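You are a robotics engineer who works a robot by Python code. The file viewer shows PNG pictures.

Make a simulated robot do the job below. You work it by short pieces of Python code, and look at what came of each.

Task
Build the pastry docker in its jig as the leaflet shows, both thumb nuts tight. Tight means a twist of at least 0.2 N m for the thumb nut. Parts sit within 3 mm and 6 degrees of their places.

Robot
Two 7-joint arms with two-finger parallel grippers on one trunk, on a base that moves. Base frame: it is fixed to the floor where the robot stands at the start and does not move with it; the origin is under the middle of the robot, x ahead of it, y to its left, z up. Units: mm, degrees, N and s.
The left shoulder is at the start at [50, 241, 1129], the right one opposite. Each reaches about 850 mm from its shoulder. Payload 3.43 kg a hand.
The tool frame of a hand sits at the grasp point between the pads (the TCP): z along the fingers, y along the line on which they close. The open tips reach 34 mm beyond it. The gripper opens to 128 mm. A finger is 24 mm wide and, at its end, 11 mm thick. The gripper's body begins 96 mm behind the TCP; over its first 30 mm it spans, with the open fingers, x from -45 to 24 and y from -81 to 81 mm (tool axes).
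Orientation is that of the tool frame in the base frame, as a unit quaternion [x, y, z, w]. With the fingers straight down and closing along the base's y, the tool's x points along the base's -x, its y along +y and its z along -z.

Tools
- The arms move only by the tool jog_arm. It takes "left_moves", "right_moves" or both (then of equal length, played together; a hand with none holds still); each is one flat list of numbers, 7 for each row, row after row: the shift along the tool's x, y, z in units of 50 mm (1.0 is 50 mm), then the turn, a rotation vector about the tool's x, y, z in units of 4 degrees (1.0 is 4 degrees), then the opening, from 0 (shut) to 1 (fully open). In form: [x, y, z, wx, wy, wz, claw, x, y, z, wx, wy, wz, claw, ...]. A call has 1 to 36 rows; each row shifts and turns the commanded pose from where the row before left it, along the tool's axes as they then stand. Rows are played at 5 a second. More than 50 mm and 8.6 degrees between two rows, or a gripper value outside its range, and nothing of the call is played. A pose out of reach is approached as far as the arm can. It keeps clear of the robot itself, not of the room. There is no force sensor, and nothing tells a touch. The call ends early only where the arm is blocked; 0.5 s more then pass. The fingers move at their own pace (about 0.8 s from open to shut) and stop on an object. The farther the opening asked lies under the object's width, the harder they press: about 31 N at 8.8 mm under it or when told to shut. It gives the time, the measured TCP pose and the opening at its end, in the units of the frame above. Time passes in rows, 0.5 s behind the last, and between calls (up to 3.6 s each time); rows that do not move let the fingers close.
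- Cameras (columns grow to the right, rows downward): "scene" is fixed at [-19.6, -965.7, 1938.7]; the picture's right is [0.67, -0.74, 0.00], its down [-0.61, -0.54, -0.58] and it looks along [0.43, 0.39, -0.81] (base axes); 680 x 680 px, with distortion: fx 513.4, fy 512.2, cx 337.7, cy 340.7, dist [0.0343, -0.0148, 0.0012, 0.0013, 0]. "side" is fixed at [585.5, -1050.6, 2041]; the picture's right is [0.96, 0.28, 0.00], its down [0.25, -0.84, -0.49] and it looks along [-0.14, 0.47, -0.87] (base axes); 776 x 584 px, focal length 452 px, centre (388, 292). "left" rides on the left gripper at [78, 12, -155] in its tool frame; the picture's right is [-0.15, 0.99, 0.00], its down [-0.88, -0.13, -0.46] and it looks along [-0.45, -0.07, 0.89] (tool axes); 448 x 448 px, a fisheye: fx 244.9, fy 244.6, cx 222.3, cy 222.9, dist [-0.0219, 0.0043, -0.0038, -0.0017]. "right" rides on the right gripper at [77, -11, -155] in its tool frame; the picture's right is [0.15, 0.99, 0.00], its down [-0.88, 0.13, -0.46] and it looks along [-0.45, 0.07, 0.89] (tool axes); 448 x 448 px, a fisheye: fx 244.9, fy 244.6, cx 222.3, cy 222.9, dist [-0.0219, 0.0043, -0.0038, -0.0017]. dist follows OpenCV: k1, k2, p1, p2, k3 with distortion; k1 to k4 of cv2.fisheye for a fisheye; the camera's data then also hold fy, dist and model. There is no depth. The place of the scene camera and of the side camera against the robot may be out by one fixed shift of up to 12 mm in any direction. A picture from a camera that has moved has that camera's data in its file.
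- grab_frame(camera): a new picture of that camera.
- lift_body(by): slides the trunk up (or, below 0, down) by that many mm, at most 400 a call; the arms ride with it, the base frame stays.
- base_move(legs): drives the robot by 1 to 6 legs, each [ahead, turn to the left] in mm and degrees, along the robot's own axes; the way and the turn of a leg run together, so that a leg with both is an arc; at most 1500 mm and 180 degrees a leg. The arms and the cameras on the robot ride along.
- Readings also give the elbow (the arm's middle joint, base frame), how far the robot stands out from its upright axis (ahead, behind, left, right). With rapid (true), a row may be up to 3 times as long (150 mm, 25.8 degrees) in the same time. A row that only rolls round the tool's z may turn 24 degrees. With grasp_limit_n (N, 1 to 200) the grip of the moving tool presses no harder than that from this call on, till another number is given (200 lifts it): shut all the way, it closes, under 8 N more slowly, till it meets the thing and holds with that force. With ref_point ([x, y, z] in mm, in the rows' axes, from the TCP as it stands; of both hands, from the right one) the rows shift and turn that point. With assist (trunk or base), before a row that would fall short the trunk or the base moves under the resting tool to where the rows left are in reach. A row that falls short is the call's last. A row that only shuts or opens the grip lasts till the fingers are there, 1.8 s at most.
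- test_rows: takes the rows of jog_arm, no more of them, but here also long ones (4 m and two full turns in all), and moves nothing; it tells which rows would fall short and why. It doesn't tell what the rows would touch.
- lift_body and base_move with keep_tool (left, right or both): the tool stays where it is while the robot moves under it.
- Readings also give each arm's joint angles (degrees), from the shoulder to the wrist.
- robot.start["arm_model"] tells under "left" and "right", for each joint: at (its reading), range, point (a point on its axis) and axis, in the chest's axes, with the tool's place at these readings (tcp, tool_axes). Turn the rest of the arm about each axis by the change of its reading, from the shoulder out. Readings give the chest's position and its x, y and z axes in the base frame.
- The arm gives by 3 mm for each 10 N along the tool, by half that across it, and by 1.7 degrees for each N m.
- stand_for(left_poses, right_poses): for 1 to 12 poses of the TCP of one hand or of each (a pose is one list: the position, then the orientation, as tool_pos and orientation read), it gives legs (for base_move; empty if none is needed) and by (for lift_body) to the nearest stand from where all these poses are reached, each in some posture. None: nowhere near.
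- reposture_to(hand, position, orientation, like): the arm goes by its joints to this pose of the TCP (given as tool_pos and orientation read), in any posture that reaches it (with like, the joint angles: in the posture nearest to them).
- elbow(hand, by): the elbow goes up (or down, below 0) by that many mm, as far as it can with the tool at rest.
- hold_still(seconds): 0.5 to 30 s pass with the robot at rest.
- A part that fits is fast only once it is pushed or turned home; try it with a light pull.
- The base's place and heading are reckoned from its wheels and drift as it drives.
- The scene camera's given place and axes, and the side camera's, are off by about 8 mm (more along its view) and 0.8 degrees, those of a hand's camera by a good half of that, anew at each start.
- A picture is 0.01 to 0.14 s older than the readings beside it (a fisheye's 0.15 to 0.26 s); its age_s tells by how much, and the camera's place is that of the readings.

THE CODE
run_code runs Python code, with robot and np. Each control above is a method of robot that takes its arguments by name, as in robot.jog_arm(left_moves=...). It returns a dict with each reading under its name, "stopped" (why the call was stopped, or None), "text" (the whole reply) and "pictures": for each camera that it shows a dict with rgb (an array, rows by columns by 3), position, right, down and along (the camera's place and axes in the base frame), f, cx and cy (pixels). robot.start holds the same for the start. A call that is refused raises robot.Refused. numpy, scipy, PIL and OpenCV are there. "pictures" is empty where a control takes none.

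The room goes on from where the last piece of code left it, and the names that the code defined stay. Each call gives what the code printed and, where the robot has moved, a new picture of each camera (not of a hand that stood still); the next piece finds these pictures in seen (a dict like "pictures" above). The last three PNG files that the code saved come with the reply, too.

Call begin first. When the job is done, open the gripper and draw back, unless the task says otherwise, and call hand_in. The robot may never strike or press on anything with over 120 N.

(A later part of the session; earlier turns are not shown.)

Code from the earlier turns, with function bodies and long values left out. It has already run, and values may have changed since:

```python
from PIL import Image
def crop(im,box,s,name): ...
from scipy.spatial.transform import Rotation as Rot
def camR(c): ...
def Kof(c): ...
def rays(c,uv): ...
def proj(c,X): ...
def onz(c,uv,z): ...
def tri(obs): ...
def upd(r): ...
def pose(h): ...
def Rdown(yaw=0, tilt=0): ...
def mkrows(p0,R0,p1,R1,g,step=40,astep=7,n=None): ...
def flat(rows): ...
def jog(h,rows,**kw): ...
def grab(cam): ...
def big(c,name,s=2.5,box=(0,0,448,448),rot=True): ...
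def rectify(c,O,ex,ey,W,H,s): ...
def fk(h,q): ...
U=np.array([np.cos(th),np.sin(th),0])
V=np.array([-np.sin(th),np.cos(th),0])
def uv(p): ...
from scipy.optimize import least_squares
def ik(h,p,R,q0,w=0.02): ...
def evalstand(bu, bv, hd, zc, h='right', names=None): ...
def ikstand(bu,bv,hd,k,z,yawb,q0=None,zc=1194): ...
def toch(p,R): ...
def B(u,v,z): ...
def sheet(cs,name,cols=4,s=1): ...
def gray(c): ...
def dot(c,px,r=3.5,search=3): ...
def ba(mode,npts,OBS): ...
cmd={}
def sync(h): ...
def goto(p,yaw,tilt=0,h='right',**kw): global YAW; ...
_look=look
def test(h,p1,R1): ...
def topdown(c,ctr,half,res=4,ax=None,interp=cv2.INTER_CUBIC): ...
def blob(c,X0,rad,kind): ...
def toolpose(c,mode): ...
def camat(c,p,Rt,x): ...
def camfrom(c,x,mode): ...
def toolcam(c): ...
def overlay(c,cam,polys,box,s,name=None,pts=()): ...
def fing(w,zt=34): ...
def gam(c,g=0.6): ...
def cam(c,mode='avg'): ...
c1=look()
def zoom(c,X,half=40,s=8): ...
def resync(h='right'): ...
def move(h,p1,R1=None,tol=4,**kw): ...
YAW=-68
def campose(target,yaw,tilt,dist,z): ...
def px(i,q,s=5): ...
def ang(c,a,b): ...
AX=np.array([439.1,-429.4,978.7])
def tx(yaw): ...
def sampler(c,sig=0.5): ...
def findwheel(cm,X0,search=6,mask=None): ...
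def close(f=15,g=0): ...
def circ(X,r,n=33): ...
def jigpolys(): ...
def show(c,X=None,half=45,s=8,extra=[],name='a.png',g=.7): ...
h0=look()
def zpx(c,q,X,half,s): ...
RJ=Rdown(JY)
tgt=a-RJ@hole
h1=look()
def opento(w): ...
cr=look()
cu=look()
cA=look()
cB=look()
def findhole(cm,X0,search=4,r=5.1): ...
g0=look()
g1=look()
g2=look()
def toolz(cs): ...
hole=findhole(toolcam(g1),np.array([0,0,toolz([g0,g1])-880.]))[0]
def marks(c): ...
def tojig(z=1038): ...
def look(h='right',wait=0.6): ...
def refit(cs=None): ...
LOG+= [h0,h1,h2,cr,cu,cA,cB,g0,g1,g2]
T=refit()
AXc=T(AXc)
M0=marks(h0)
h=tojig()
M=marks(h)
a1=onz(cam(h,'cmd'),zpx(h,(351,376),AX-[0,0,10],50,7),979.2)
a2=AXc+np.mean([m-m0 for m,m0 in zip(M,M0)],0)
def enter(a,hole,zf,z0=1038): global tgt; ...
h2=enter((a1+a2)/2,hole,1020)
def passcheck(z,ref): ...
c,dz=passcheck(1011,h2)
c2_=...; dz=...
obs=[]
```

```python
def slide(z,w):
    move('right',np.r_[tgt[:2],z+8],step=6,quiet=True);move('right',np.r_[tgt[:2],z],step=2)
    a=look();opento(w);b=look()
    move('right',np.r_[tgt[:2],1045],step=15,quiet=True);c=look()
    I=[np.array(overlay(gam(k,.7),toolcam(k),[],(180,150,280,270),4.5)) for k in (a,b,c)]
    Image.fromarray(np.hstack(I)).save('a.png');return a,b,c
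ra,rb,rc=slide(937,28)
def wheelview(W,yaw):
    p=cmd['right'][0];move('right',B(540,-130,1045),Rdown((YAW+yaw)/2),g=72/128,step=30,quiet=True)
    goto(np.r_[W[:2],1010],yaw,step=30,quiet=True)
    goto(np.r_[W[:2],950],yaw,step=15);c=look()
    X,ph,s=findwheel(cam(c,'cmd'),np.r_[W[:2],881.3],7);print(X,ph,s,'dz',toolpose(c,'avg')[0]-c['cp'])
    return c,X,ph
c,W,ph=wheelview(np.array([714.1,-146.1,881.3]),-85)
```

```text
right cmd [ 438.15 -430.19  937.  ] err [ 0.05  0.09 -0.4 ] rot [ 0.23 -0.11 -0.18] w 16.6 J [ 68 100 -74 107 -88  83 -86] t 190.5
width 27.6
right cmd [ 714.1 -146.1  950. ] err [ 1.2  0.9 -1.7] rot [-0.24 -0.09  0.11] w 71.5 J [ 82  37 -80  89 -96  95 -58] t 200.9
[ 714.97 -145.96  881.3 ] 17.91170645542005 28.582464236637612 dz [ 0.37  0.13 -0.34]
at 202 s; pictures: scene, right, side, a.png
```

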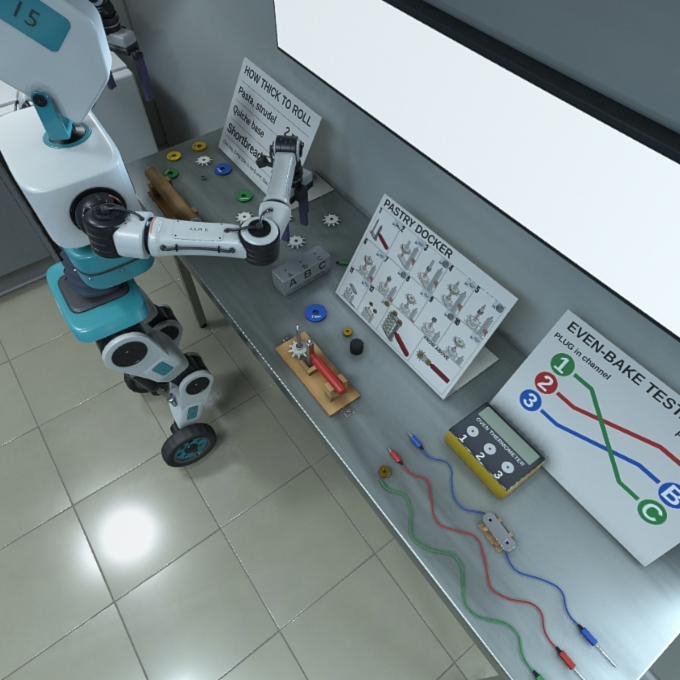

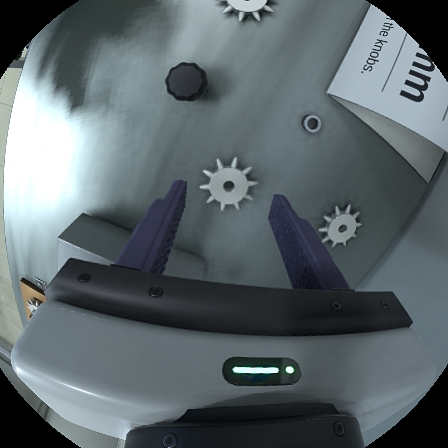

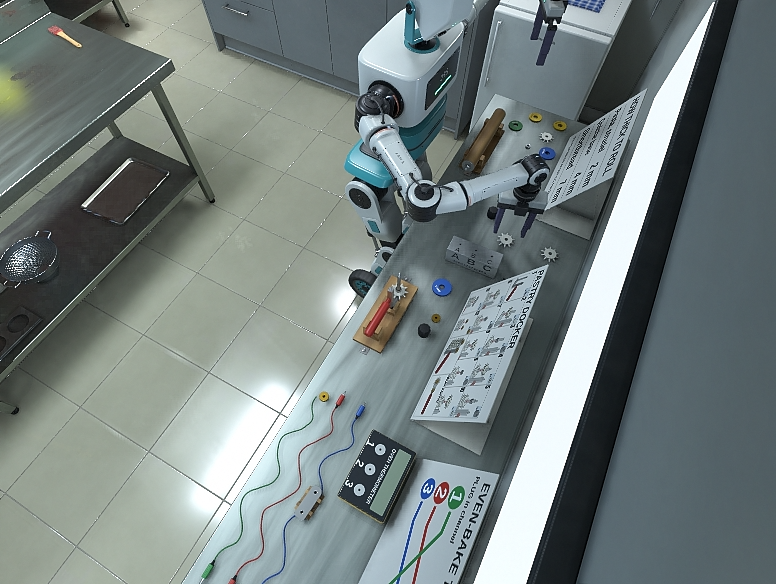

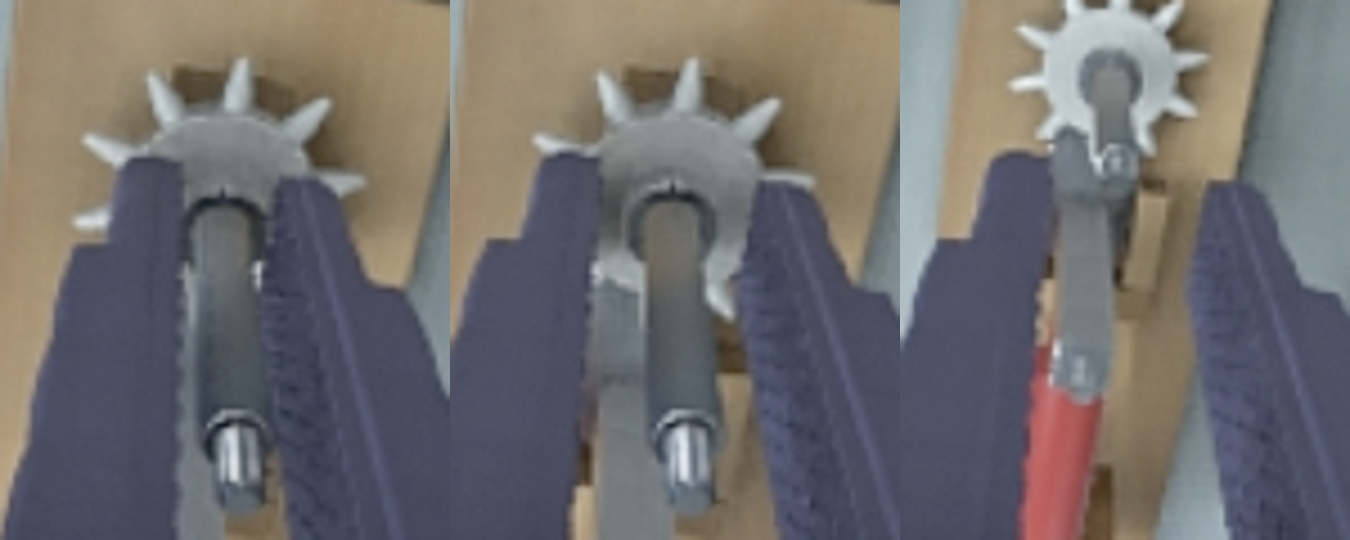

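```python
def pickwheel(W,ph,yaw0):
    global hole
    yaw=ph+18-90;yaw+=36*np.round((yaw0-yaw)/36)
    goto(np.r_[W[:2],925],yaw,step=8,quiet=True);c=look()
    X,ph2,s=findwheel(cam(c,'cmd'),W,3);print('yaw',yaw,X,ph2,s)
    move('right',np.r_[X[:2],912],step=5,quiet=True);c2=look()
    dz=np.mean([toolpose(k,'avg')[0][2]-k['cp'][2] for k in(c,c2)]);print('dz',dz)
    move('right',np.r_[X[:2],906.2-dz*.7],step=2.5,quiet=True)
    close(15);g0=look()
    zt=(toolpose(g0,'avg')[0][2]+2*(g0['cp'][2]+dz))/3-881.3
    move('right',np.r_[X[:2],935],step=6,quiet=True);g1=look()
    r=[findwheel(toolcam(k),np.array([0,0,zt]),3) for k in(g0,g1)];print(r,g1['w'])
    assert 53<g1['w']<57 and np.linalg.norm(r[0][0]-r[1][0])<.8
    hole=r[1][0]
def axview():
    global h,a2
    h=tojig();M=marks(h);d=[m-m0 for m,m0 in zip(M,M0) if m is not None];a2=AXc+np.mean(d,0);print('marks',d,'a2',a2)
    cm=cam(h,'cmd');p=proj(cam(h),AX)[0].round().astype(int);box=(p[0]-25,p[1]-25,p[0]+25,p[1]+25)
    A=overlay(gam(h,.7),cm,[],box,12);Bq=overlay(gam(h,.7),cm,[(circ(a2,4.5),'red'),(circ(a2+[0,0,11.5],3),'yellow')],box,12)
    Image.fromarray(np.hstack([np.array(A),np.array(Bq)])).save('b.png')
def axpx(q): return onz(cam(h,'cmd'),zpx(h,q,AX,25,12),979.2)
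pickwheel(W,ph,-85)
axview()
```

```text
yaw -90.08829354457995 [ 715.15 -145.68  881.3 ] 17.832116057014368 30.667497788126695
dz 0.6512639297956753
width 55.0
[(array([-0.09,  0.06, 24.87]), np.float64(-0.23782822931919473), np.float64(29.62415844157578)), (array([-0.1 ,  0.08, 24.87]), np.float64(-1.0289876466761991), np.float64(26.01144784258605))] 55.0
right cmd [ 431.82 -463.64 1046.  ] err [-0.02  0.94 -0.5 ] rot [-0.34 -0.13  0.14] w 55.0 J [ 82  98 -66  98 -87 105 -92] t 216.2
right cmd [ 431.82 -463.64 1038.  ] err [ 0.38 -0.56  0.6 ] rot [-0.18 -0.14  0.14] w 55.0 J [ 81  98 -67  98 -87 103 -92] t 216.8
marks [array([ 0.03, -1.61,  0.  ]), array([-0.21, -1.24,  0.  ])] a2 [ 438.09 -430.88  979.34]
at 217 s; pictures: scene, right, side, b.png
```

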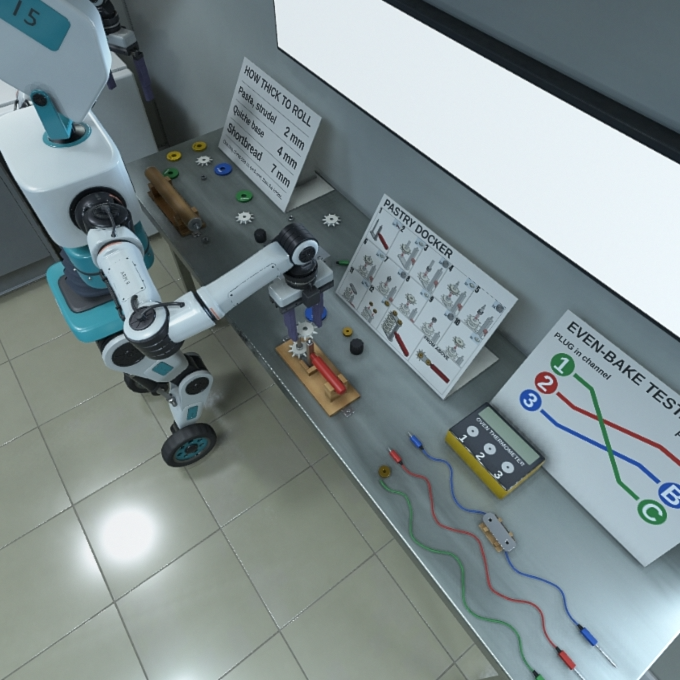

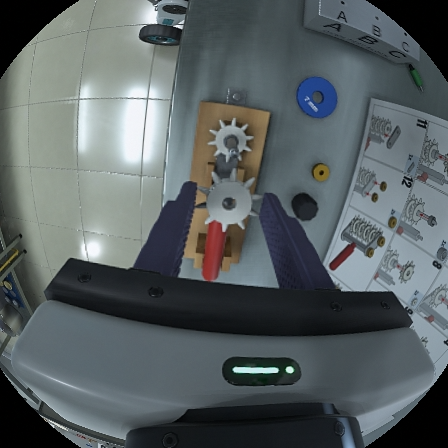

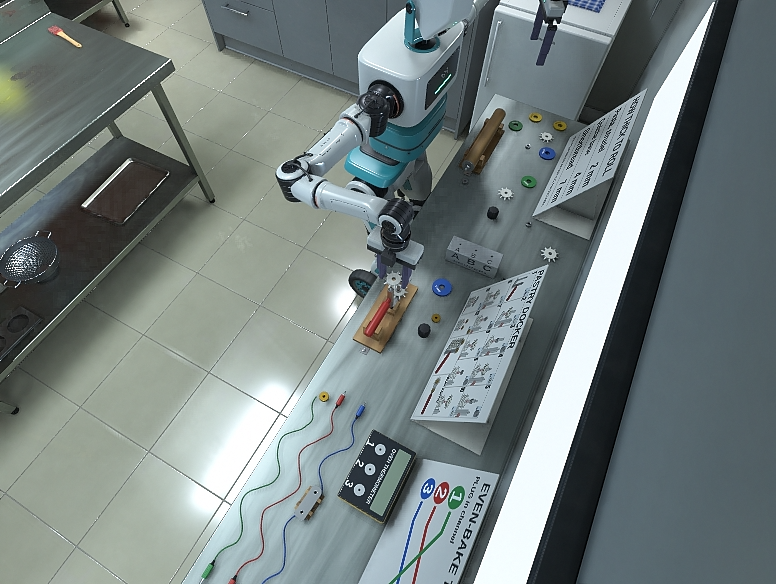

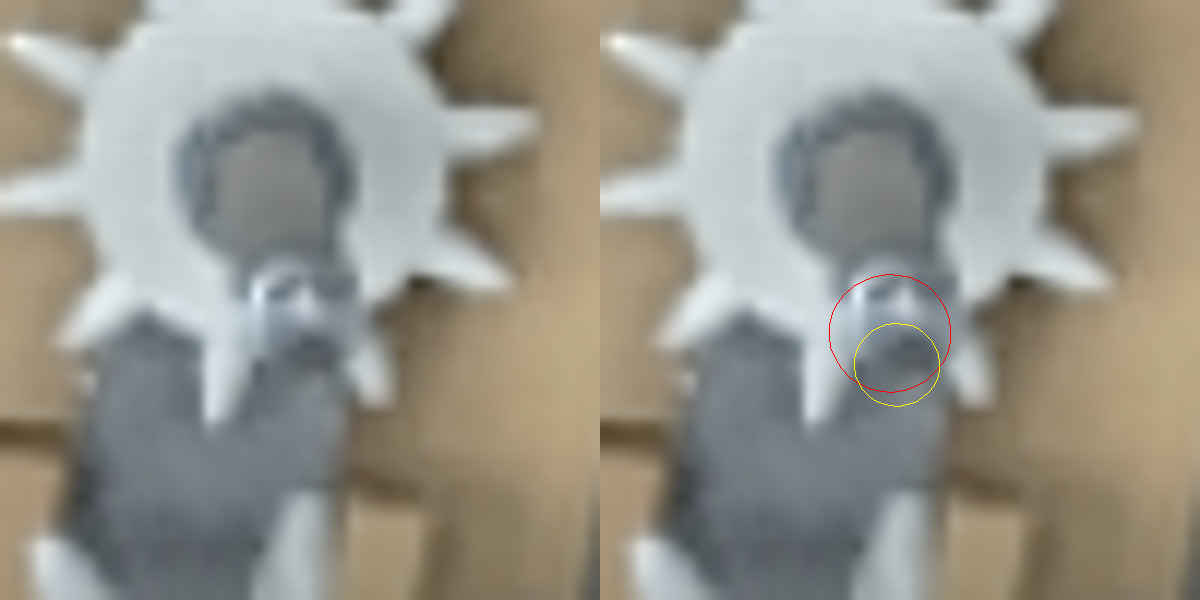

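```python
a=axpx((298,315));print(a)
h2=enter(a,hole,1016.5)
```

```text
[ 438.78 -429.56  979.2 ]
right cmd [ 438.72 -429.44 1016.5 ] err [ 1.88 -0.66  0.5 ] rot [-0.18 -0.14  0.14] w 55.0 J [ 78 100 -69 106 -86  99 -86] t 221.5
at 222 s; pictures: scene, right, side, a.png
```

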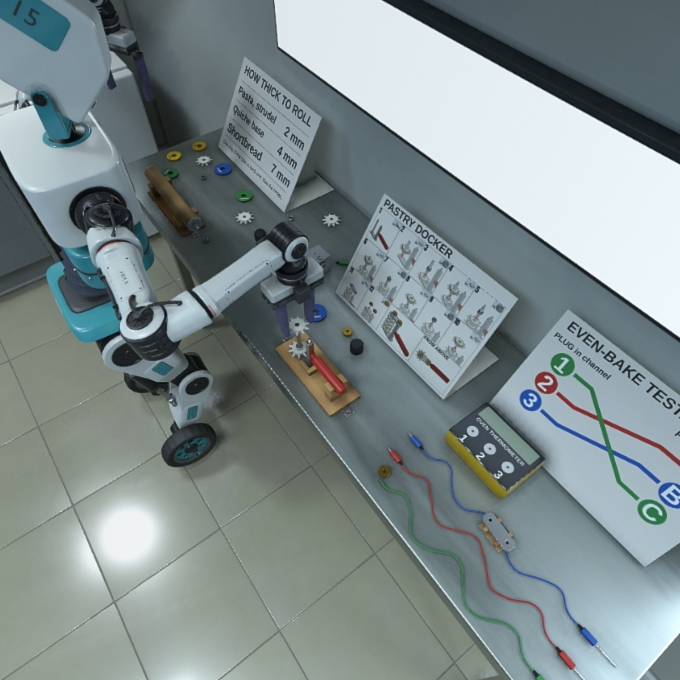

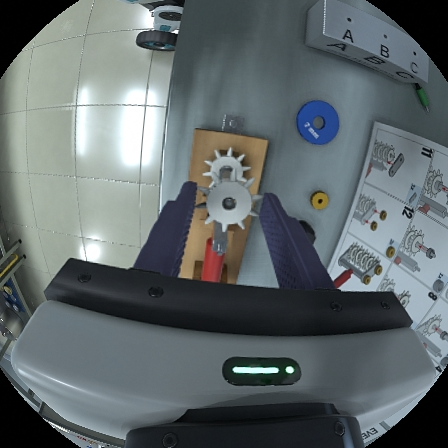

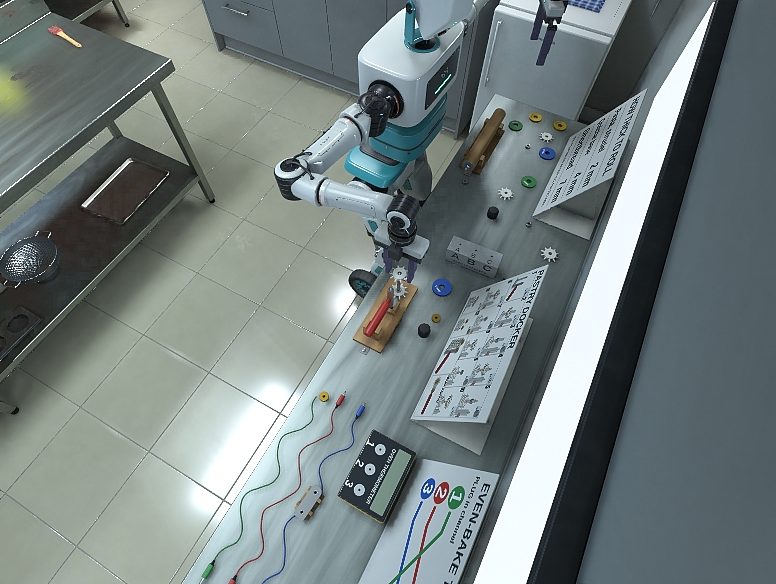

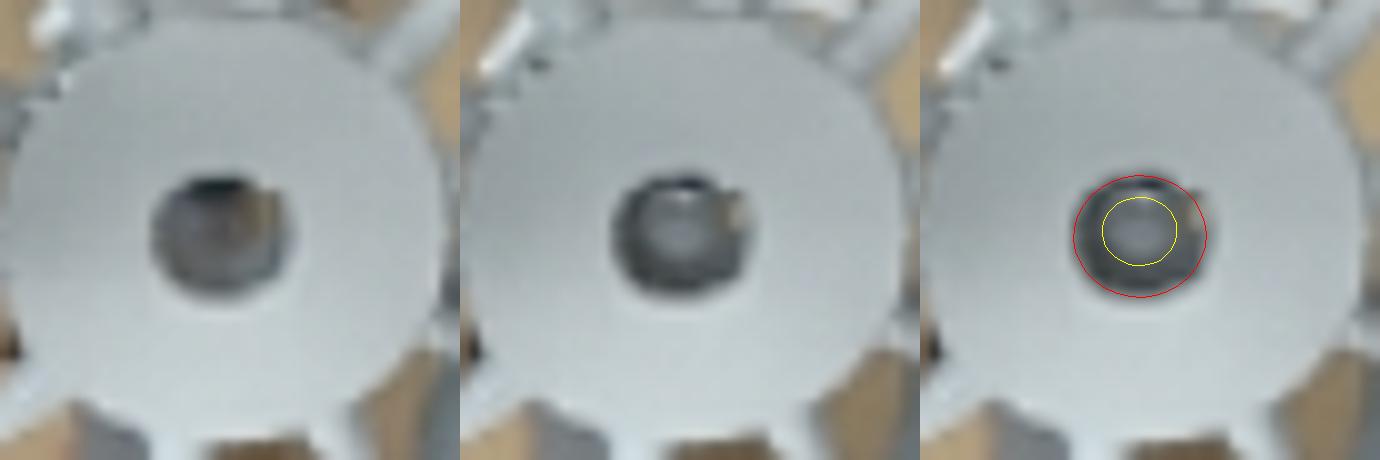

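```python
def passwheel():
    c,dz=passcheck(1008,h2);w=findwheel(toolcam(c),hole,2);print(w[0]-hole)
    assert dz<2 and np.linalg.norm(w[0]-hole)<.7
passwheel()
ra,rb,rc=slide(943,70)
for k in (ra,rb): print(findwheel(toolcam(k),hole,3))
def spview(S,yaw):
    move('right',B(540,-130,1045),Rdown((YAW+yaw)/2),g=36/128,step=30,quiet=True)
    goto(np.r_[S[:2],1010],yaw,step=30,quiet=True)
    goto(np.r_[S[:2],965],yaw,step=15);c=look()
    X,s=findhole(cam(c,'cmd'),np.r_[S[:2],880.],7);print(X,s,'dz',toolpose(c,'avg')[0]-c['cp'])
    return c,X
c,S=spview(np.array([540.7,54.8,880]),-100)
```

```text
z 1008 dz 0.6 marks shift [array([0.01, 0.19]), None] w 55.0
[-0.16  0.19  0.  ]
right cmd [ 438.72 -429.44  943.  ] err [ 0.48 -0.56  1.  ] rot [-0.18 -0.14  0.14] w 55.0 J [ 74 100 -78 107 -89  85 -86] t 227.5
width 70.3
(array([-0.02,  0.14, 24.87]), np.float64(-1.0544543454894997), np.float64(13.98455446786902))
(array([ 0.68,  0.05, 24.87]), np.float64(-0.918234165229667), np.float64(17.71841689308309))
right cmd [540.7  54.8 965. ] err [1.  0.2 1.3] rot [-0.18 -0.15  0.02] w 36.8 J [ 85  21 -84 125 -91  96   9] t 238.0
[541.92  58.   880.  ] 5.5791850819453614 dz [0.58 0.39 1.87]
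at 239 s; pictures: scene, right, side, a.png
```

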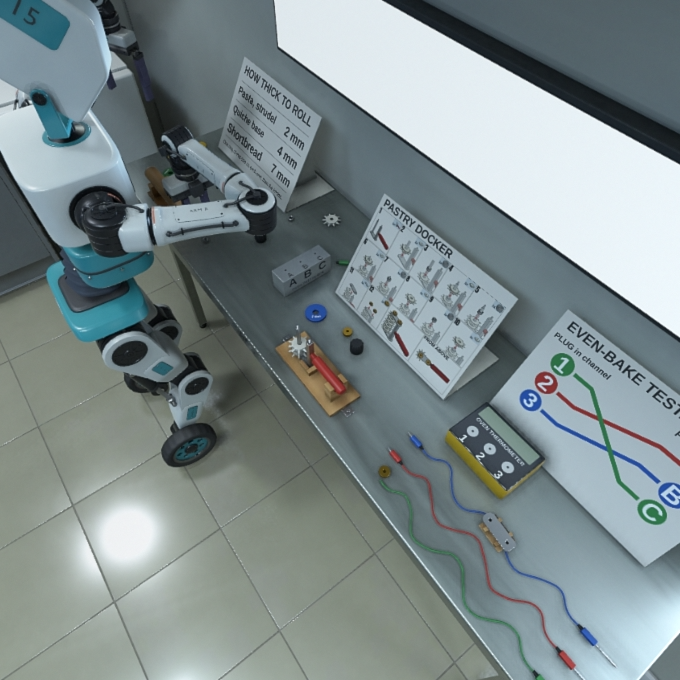

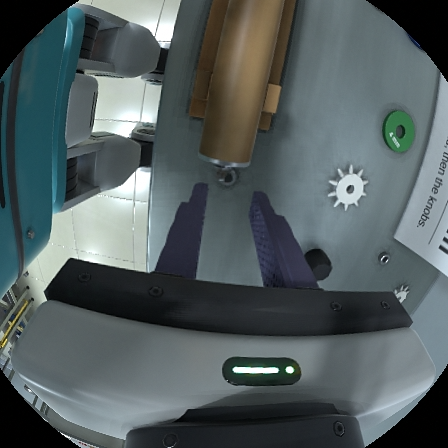

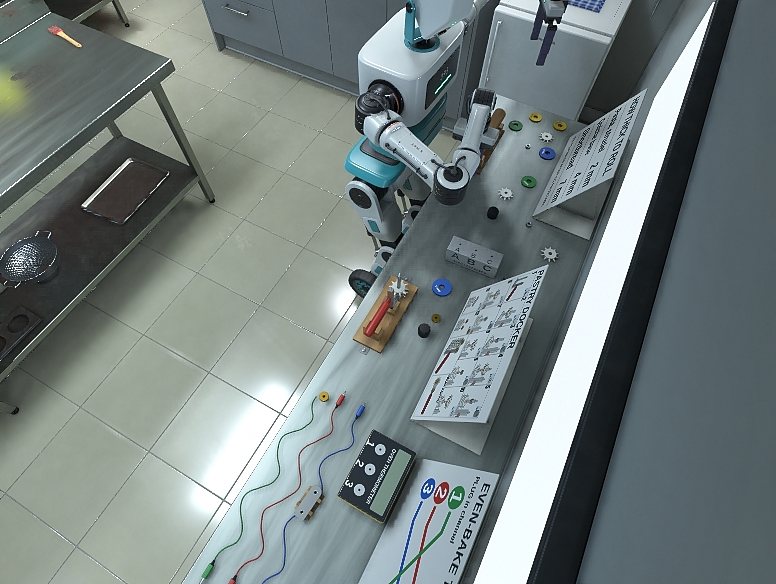

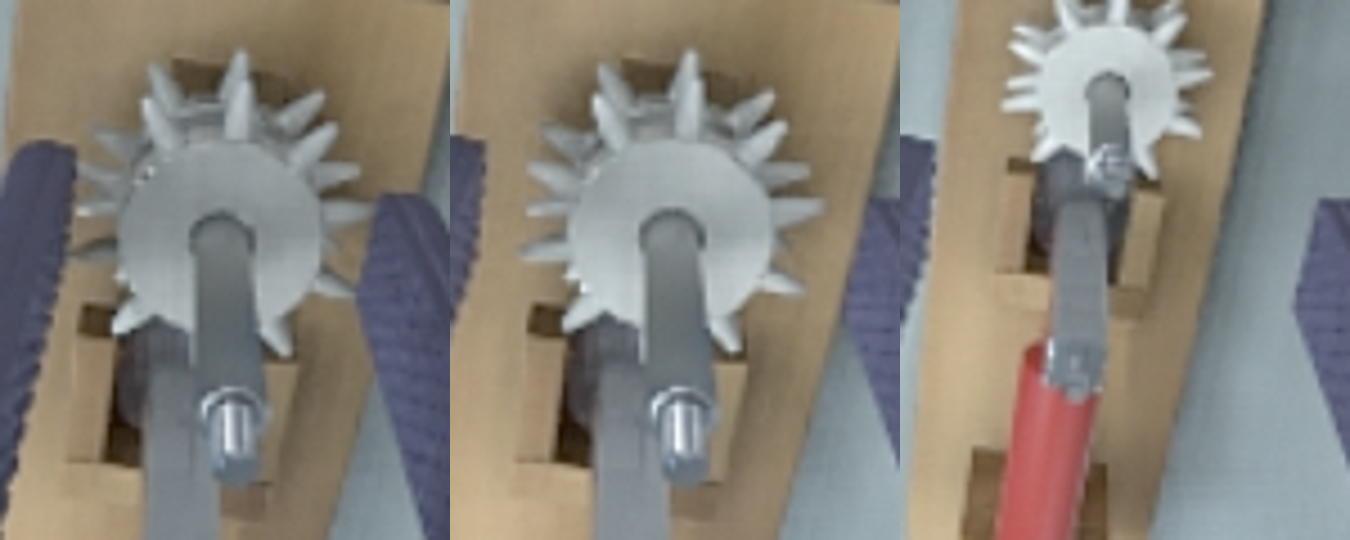

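```python
cs=[c1,cB,c]
def zz(c,box,s): return np.array(overlay(gam(c,.7),cam(c),[],box,s))
Image.fromarray(np.hstack([zz(c1,(320,15,400,95),6),zz(cB,(290,75,370,155),6),zz(c,(188,130,268,210),6)])).save('a.png')
```

```text
at 239 s; pictures: a.png
```

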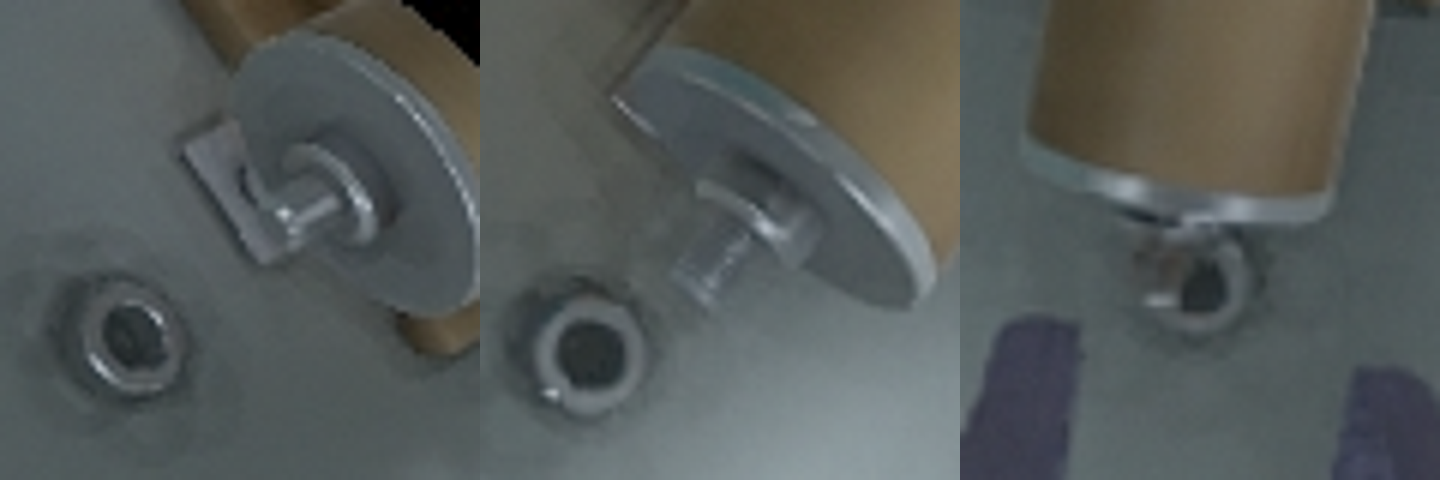

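```python
def P6(o,q,k): return (o[0]+(q[0]-480*k+.5)/6-.5,o[1]+(q[1]+.5)/6-.5)
O=[(320,15),(290,75),(188,130)]
for nm,q in dict(studtip=[(281,228),(693,288),(1160,303)],sp=[(133,338),(591,351),(1200,284)],disc=[(350,180),(765,180),(1178,190)]).items():
    X,e=tri([(cam(cc),P6(O[k],q[k],k)) for k,cc in enumerate(cs)]);print(nm,X,uv(X),e)
```

```text
studtip [535.4   68.06 919.75] [506.7  185.87 919.75] [0.28 0.66 0.44]
sp [542.4   57.69 877.18] [515.83 177.33 877.18] [0.04 0.07 0.06]
disc [538.19  84.95 918.99] [505.64 202.96 918.99] [0.39 1.11 0.77]
at 239 s; pictures: none, as the robot has not moved
```

```python
S=np.array([542.2,57.8,880.])
move('right',cmd['right'][0]-V*15+[0,0,8],step=8,quiet=True)
yw=-78
goto(np.r_[S[:2],965]-tx(yw)*25,yw,g=30/128,step=10)
goto(np.r_[S[:2],932]-tx(yw)*25,yw,step=6);c=look()
X,s=findhole(cam(c,'cmd'),S,4);print(X,s,toolpose(c,'avg')[0]-c['cp'])
ST=np.array([535.4,68.06,919.75])
Image.fromarray(np.array(overlay(gam(c,.7),cam(c),[(circ(S,8.5),'red')],(170,110,330,240),7,pts=[([ST],'yellow')]))).save('a.png')
```

```text
right cmd [547.4   33.35 965.  ] err [ 2.4  -0.35  0.4 ] rot [ 0.18 -0.14 -0.23] w 30.0 J [ 85  25 -84 126 -91  96 -16] t 241.2
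right cmd [547.4   33.35 932.  ] err [2.7  0.15 0.8 ] rot [ 0.16  0.02 -0.23] w 30.0 J [ 82  26 -87 126 -97  94 -17] t 242.7
[542.41  54.48 880.  ] 3.566052695799353 [1.8  0.16 1.52]
at 243 s; pictures: scene, right, side, a.png
```

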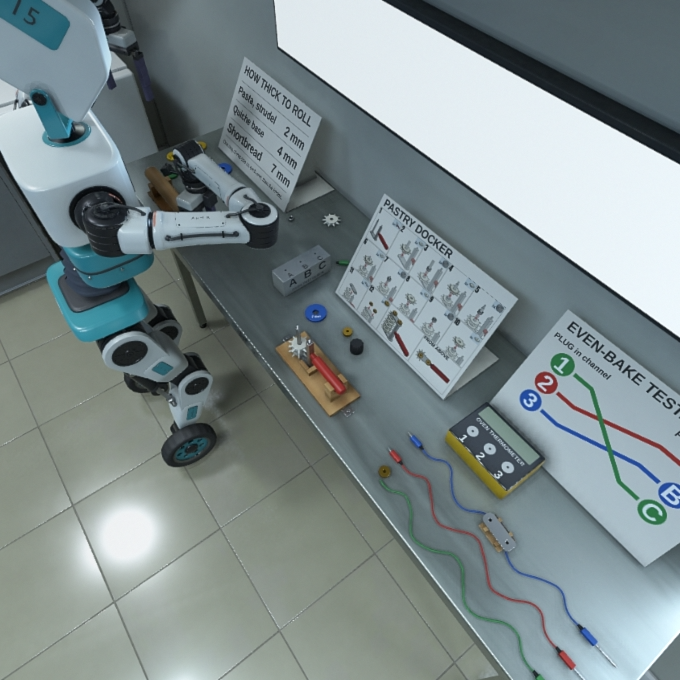

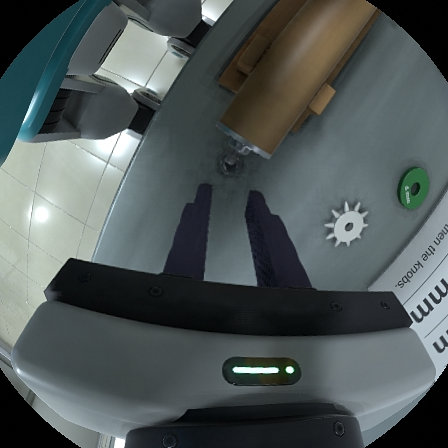

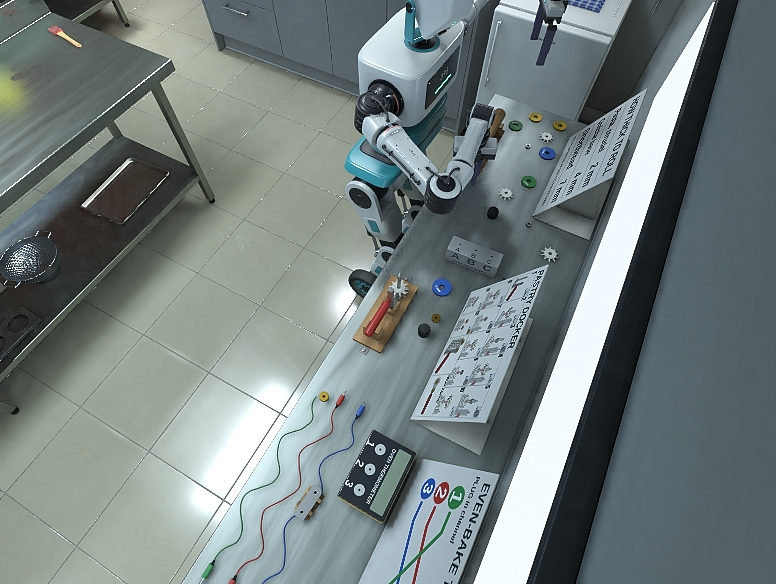

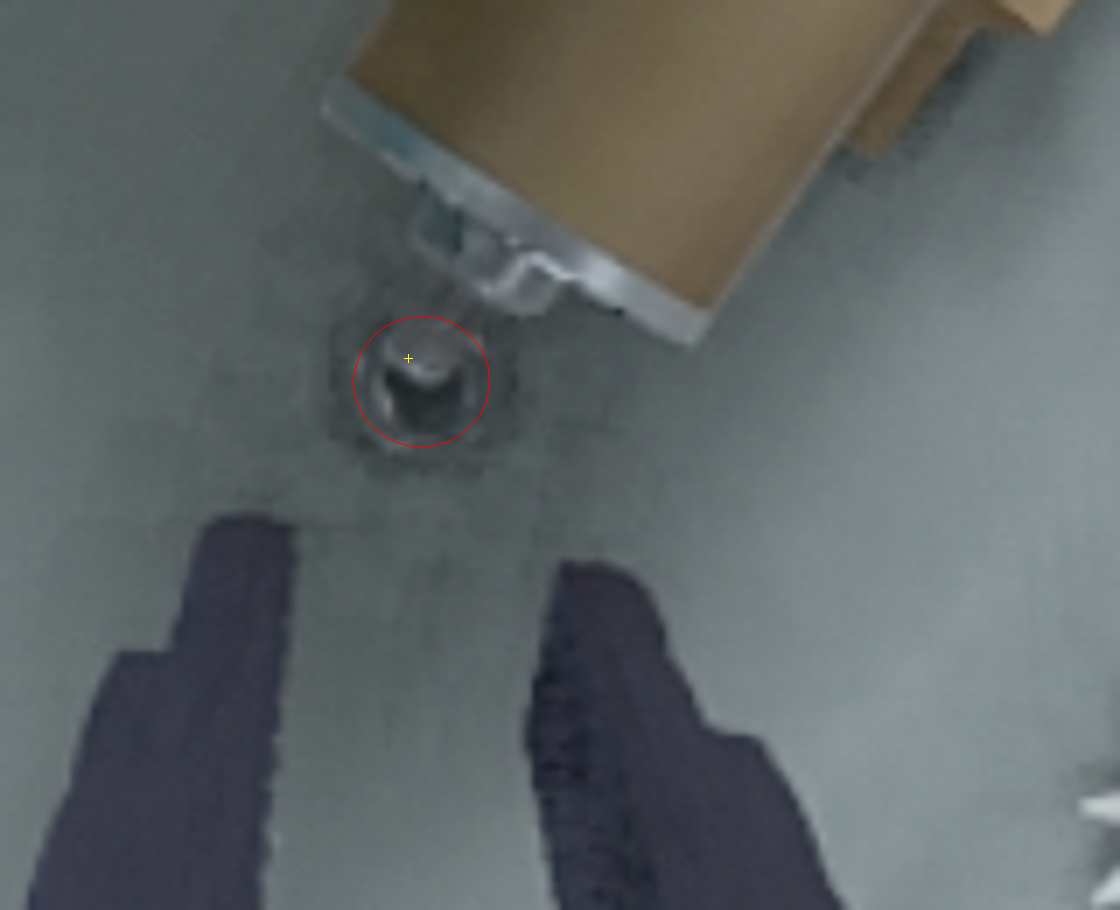

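```python
Sc=S-[1.8,.2,0]
move('right',np.r_[Sc[:2],913]-tx(yw)*25,step=6,quiet=True);move('right',np.r_[Sc[:2],905.6]-tx(yw)*25,step=2.5)
move('right',np.r_[Sc[:2],905.6]-tx(yw)*4.5,step=3);g0=look()
close(15);g1=look()
assert 15<g1['w']<18
move('right',cmd['right'][0]+[0,0,3],step=3,quiet=True)
move('right',cmd['right'][0]-V*70+U*15,step=8);g2=look()
I=np.hstack([np.array(overlay(gam(c),toolcam(c),[],(195,160,275,235),6,pts=[([(0,0,26)],'red')])) for c in (g0,g1,g2)]);Image.fromarray(I).save('a.png')
```

```text
right cmd [545.6   33.15 905.6 ] err [ 1.7  -0.85 -1.3 ] rot [ 0.16  0.02 -0.39] w 30.0 J [  79   26  -90  125 -101   92  -17] t 245.3
right cmd [541.34  53.2  905.6 ] err [ 1.76 -0.3  -0.4 ] rot [ 0.    0.   -0.39] w 30.0 J [  78   22  -90  124 -102   92  -14] t 247.0
width 16.3
right cmd [540.33 -18.38 908.6 ] err [-0.33 -1.72  0.  ] rot [ 0.18 -0.14 -0.23] w 16.3 J [  79   37  -90  130 -101   91  -24] t 252.6
at 253 s; pictures: scene, right, side, a.png
```

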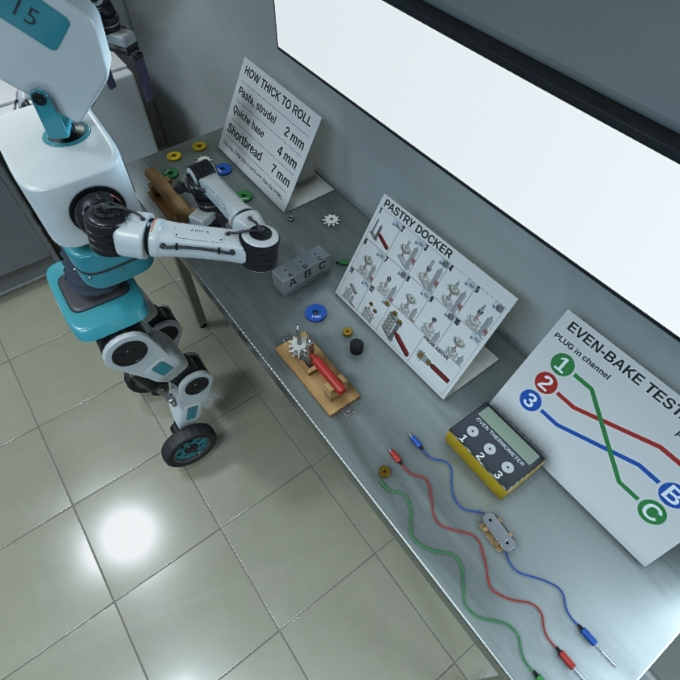

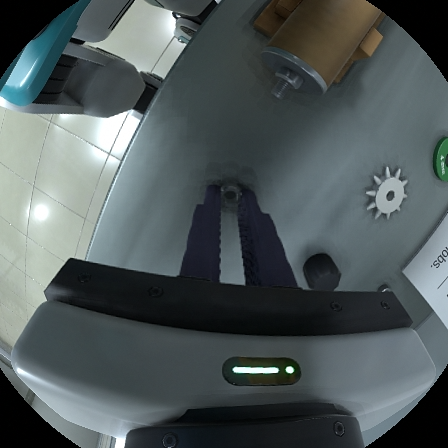

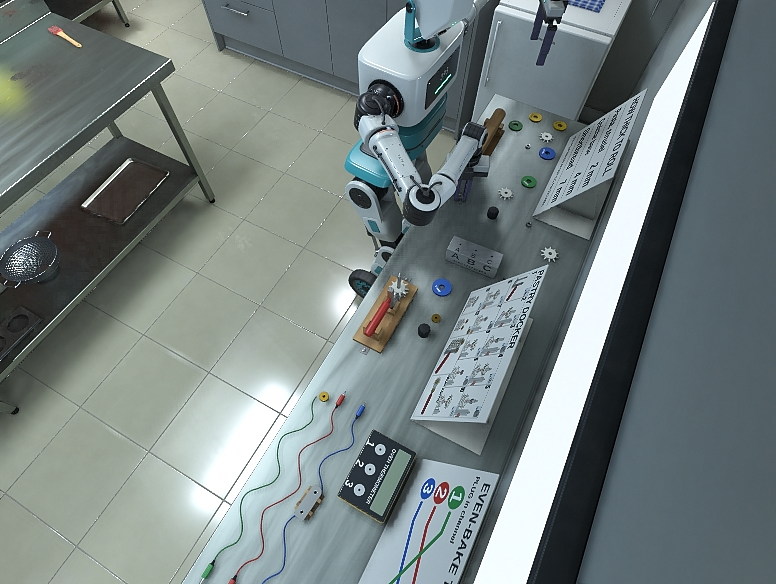

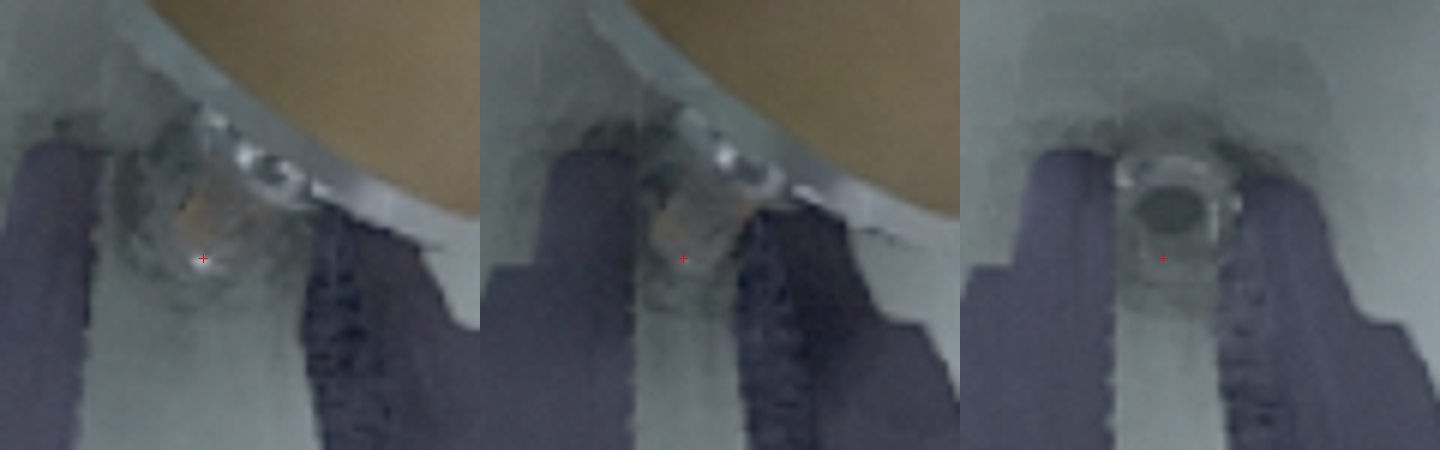

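```python
p=cmd['right'][0]
move('right',np.r_[p[:2],906],step=2,quiet=True);opento(32)
def pickspacer(S,first=True):
    global hole,g0,g1,g2
    move('right',np.r_[S[:2],922],step=8,quiet=True);c=look()
    X,s=findhole(cam(c,'cmd'),np.r_[S[:2],880.],5);print(X,s)
    move('right',np.r_[X[:2],912],step=5,quiet=True);c2=look()
    dz=np.mean([toolpose(k,'avg')[0][2]-k['cp'][2] for k in(c,c2)]);print('dz',dz)
    move('right',np.r_[X[:2],906.2-dz*.7],step=2.5,quiet=True);g0=look()
    close(15);g1=look()
    zt=(toolpose(g0,'avg')[0][2]+2*(g0['cp'][2]+dz))/3-880.
    r=[findhole(toolcam(k),np.array([0,0,zt]),3) for k in(g0,g1)];print(r,g1['w'])
    move('right',np.r_[X[:2],935],step=6,quiet=True);g2=look()
    hole=r[1][0]
    I=np.hstack([np.array(overlay(gam(c),toolcam(c),[(circ(hole,5.3),'red')],(205,175,255,235),8)) for c in (g0,g1,g2)]);Image.fromarray(I).save('c.png')
    assert 15.5<g2['w']<17.5
move('right',np.r_[p[:2],920],step=6,quiet=True)
pickspacer(p+tx(yw)*5.5)
axview()
```

```text
width 32.0
[539.21 -13.25 880.  ] 7.41791399537081
dz 0.3899225303663343
width 16.3
[(array([-0.09, -0.24, 26.56]), np.float64(7.328684996958201)), (array([-0.28,  0.28, 26.56]), np.float64(5.437900773406949))] 16.3
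right cmd [ 431.82 -463.64 1046.  ] err [-0.62 -1.86  0.7 ] rot [-0.23  0.11  0.07] w 16.3 J [ 82  98 -67  97 -87 105 -92] t 270.6
right cmd [ 431.82 -463.64 1038.  ] err [-0.32 -2.26 -0.5 ] rot [-0.23  0.11 -0.02] w 16.3 J [ 82  98 -68  98 -87 104 -92] t 271.3
marks [array([ 0.14, -0.03,  0.  ]), array([0.15, 0.27, 0.  ])] a2 [ 438.33 -429.33  979.34]
at 272 s; pictures: scene, right, side, c.png, b.png
```

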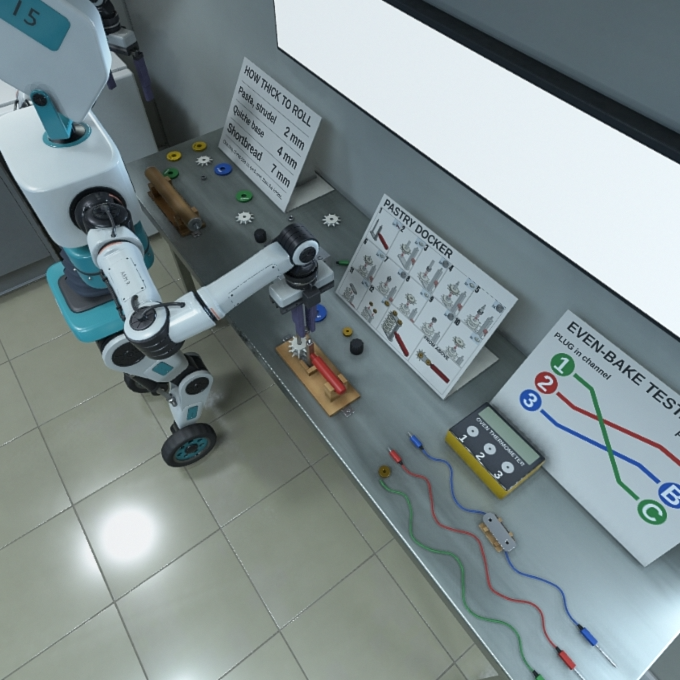

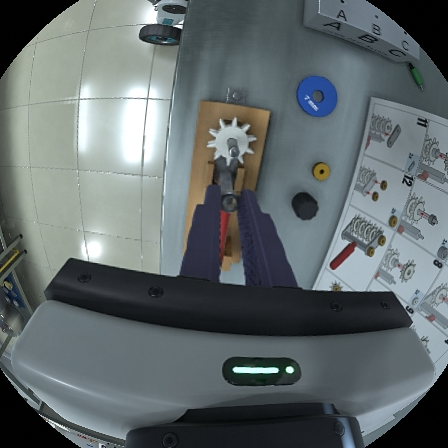

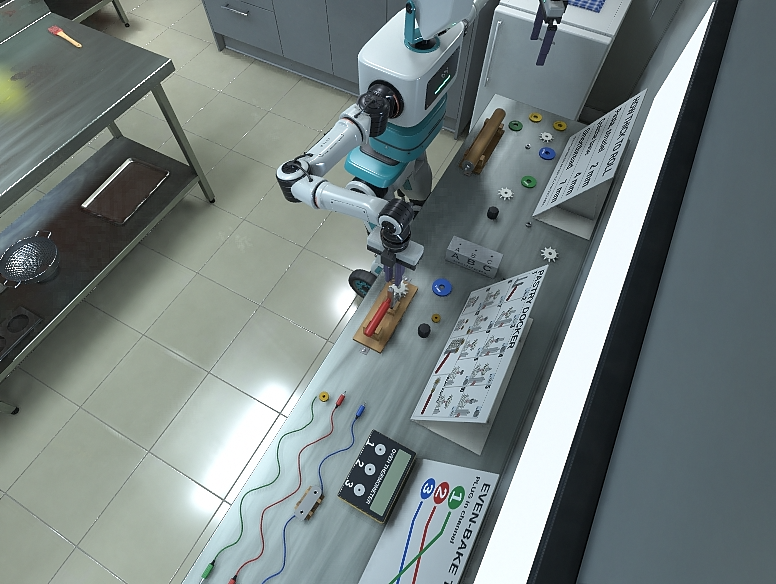

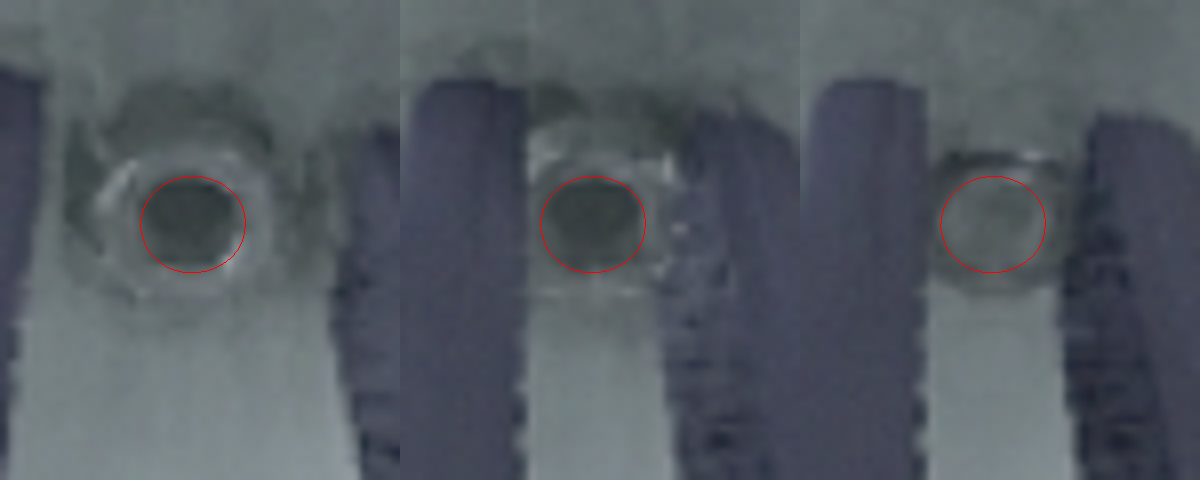

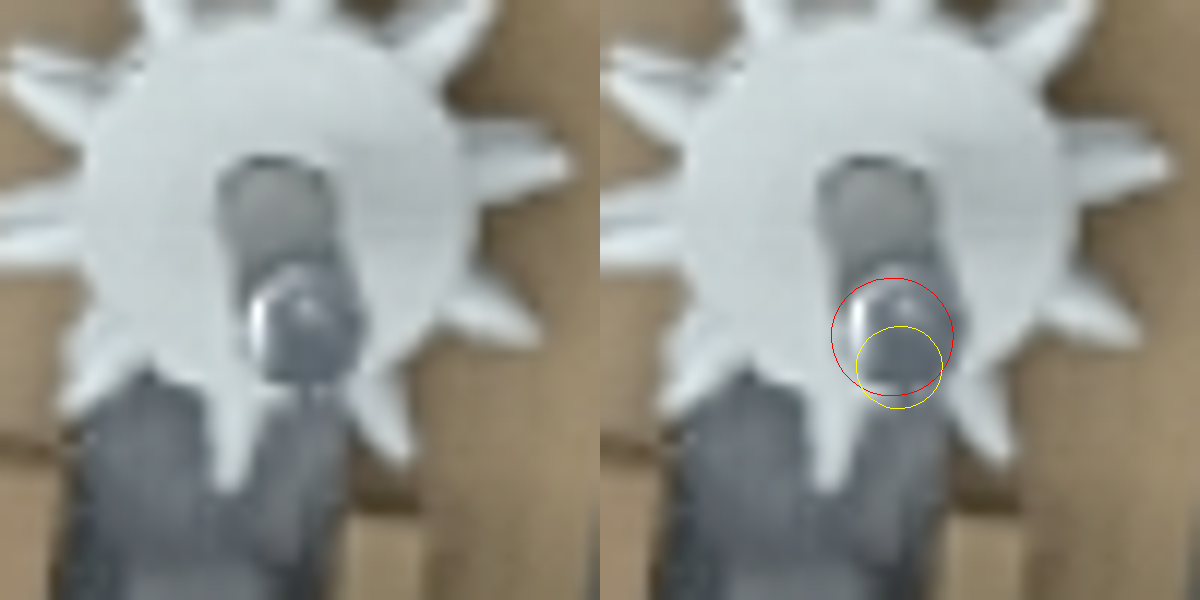

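```python
a=axpx((303,321));print(a,a-a2);AXc=AXc+np.r_[(a-a2)[:2],0]
h2=enter(a,hole,1018)
c,dz=passcheck(1009,h2)
if dz<2: c2_,dz=passcheck(1001,h2)
Image.fromarray(np.hstack([np.array(overlay(gam(k,.7),toolcam(k),[],(207,180,253,226),10)) for k in (h2,c,c2_)])).save('b.png')
```

```text
[ 439.21 -428.2   979.2 ] [ 0.88  1.13 -0.14]
right cmd [ 438.99 -427.88 1018.  ] err [ 1.11 -1.12  0.1 ] rot [-0.25 -0.06 -0.02] w 16.3 J [ 79  99 -69 106 -86  99 -85] t 276.0
z 1009 dz 0.42 marks shift [array([-0.19,  0.3 ]), None] w 16.3
z 1001 dz 1.4 marks shift [array([0.07, 0.27]), None] w 16.3
at 280 s; pictures: scene, right, side, a.png, b.png
```

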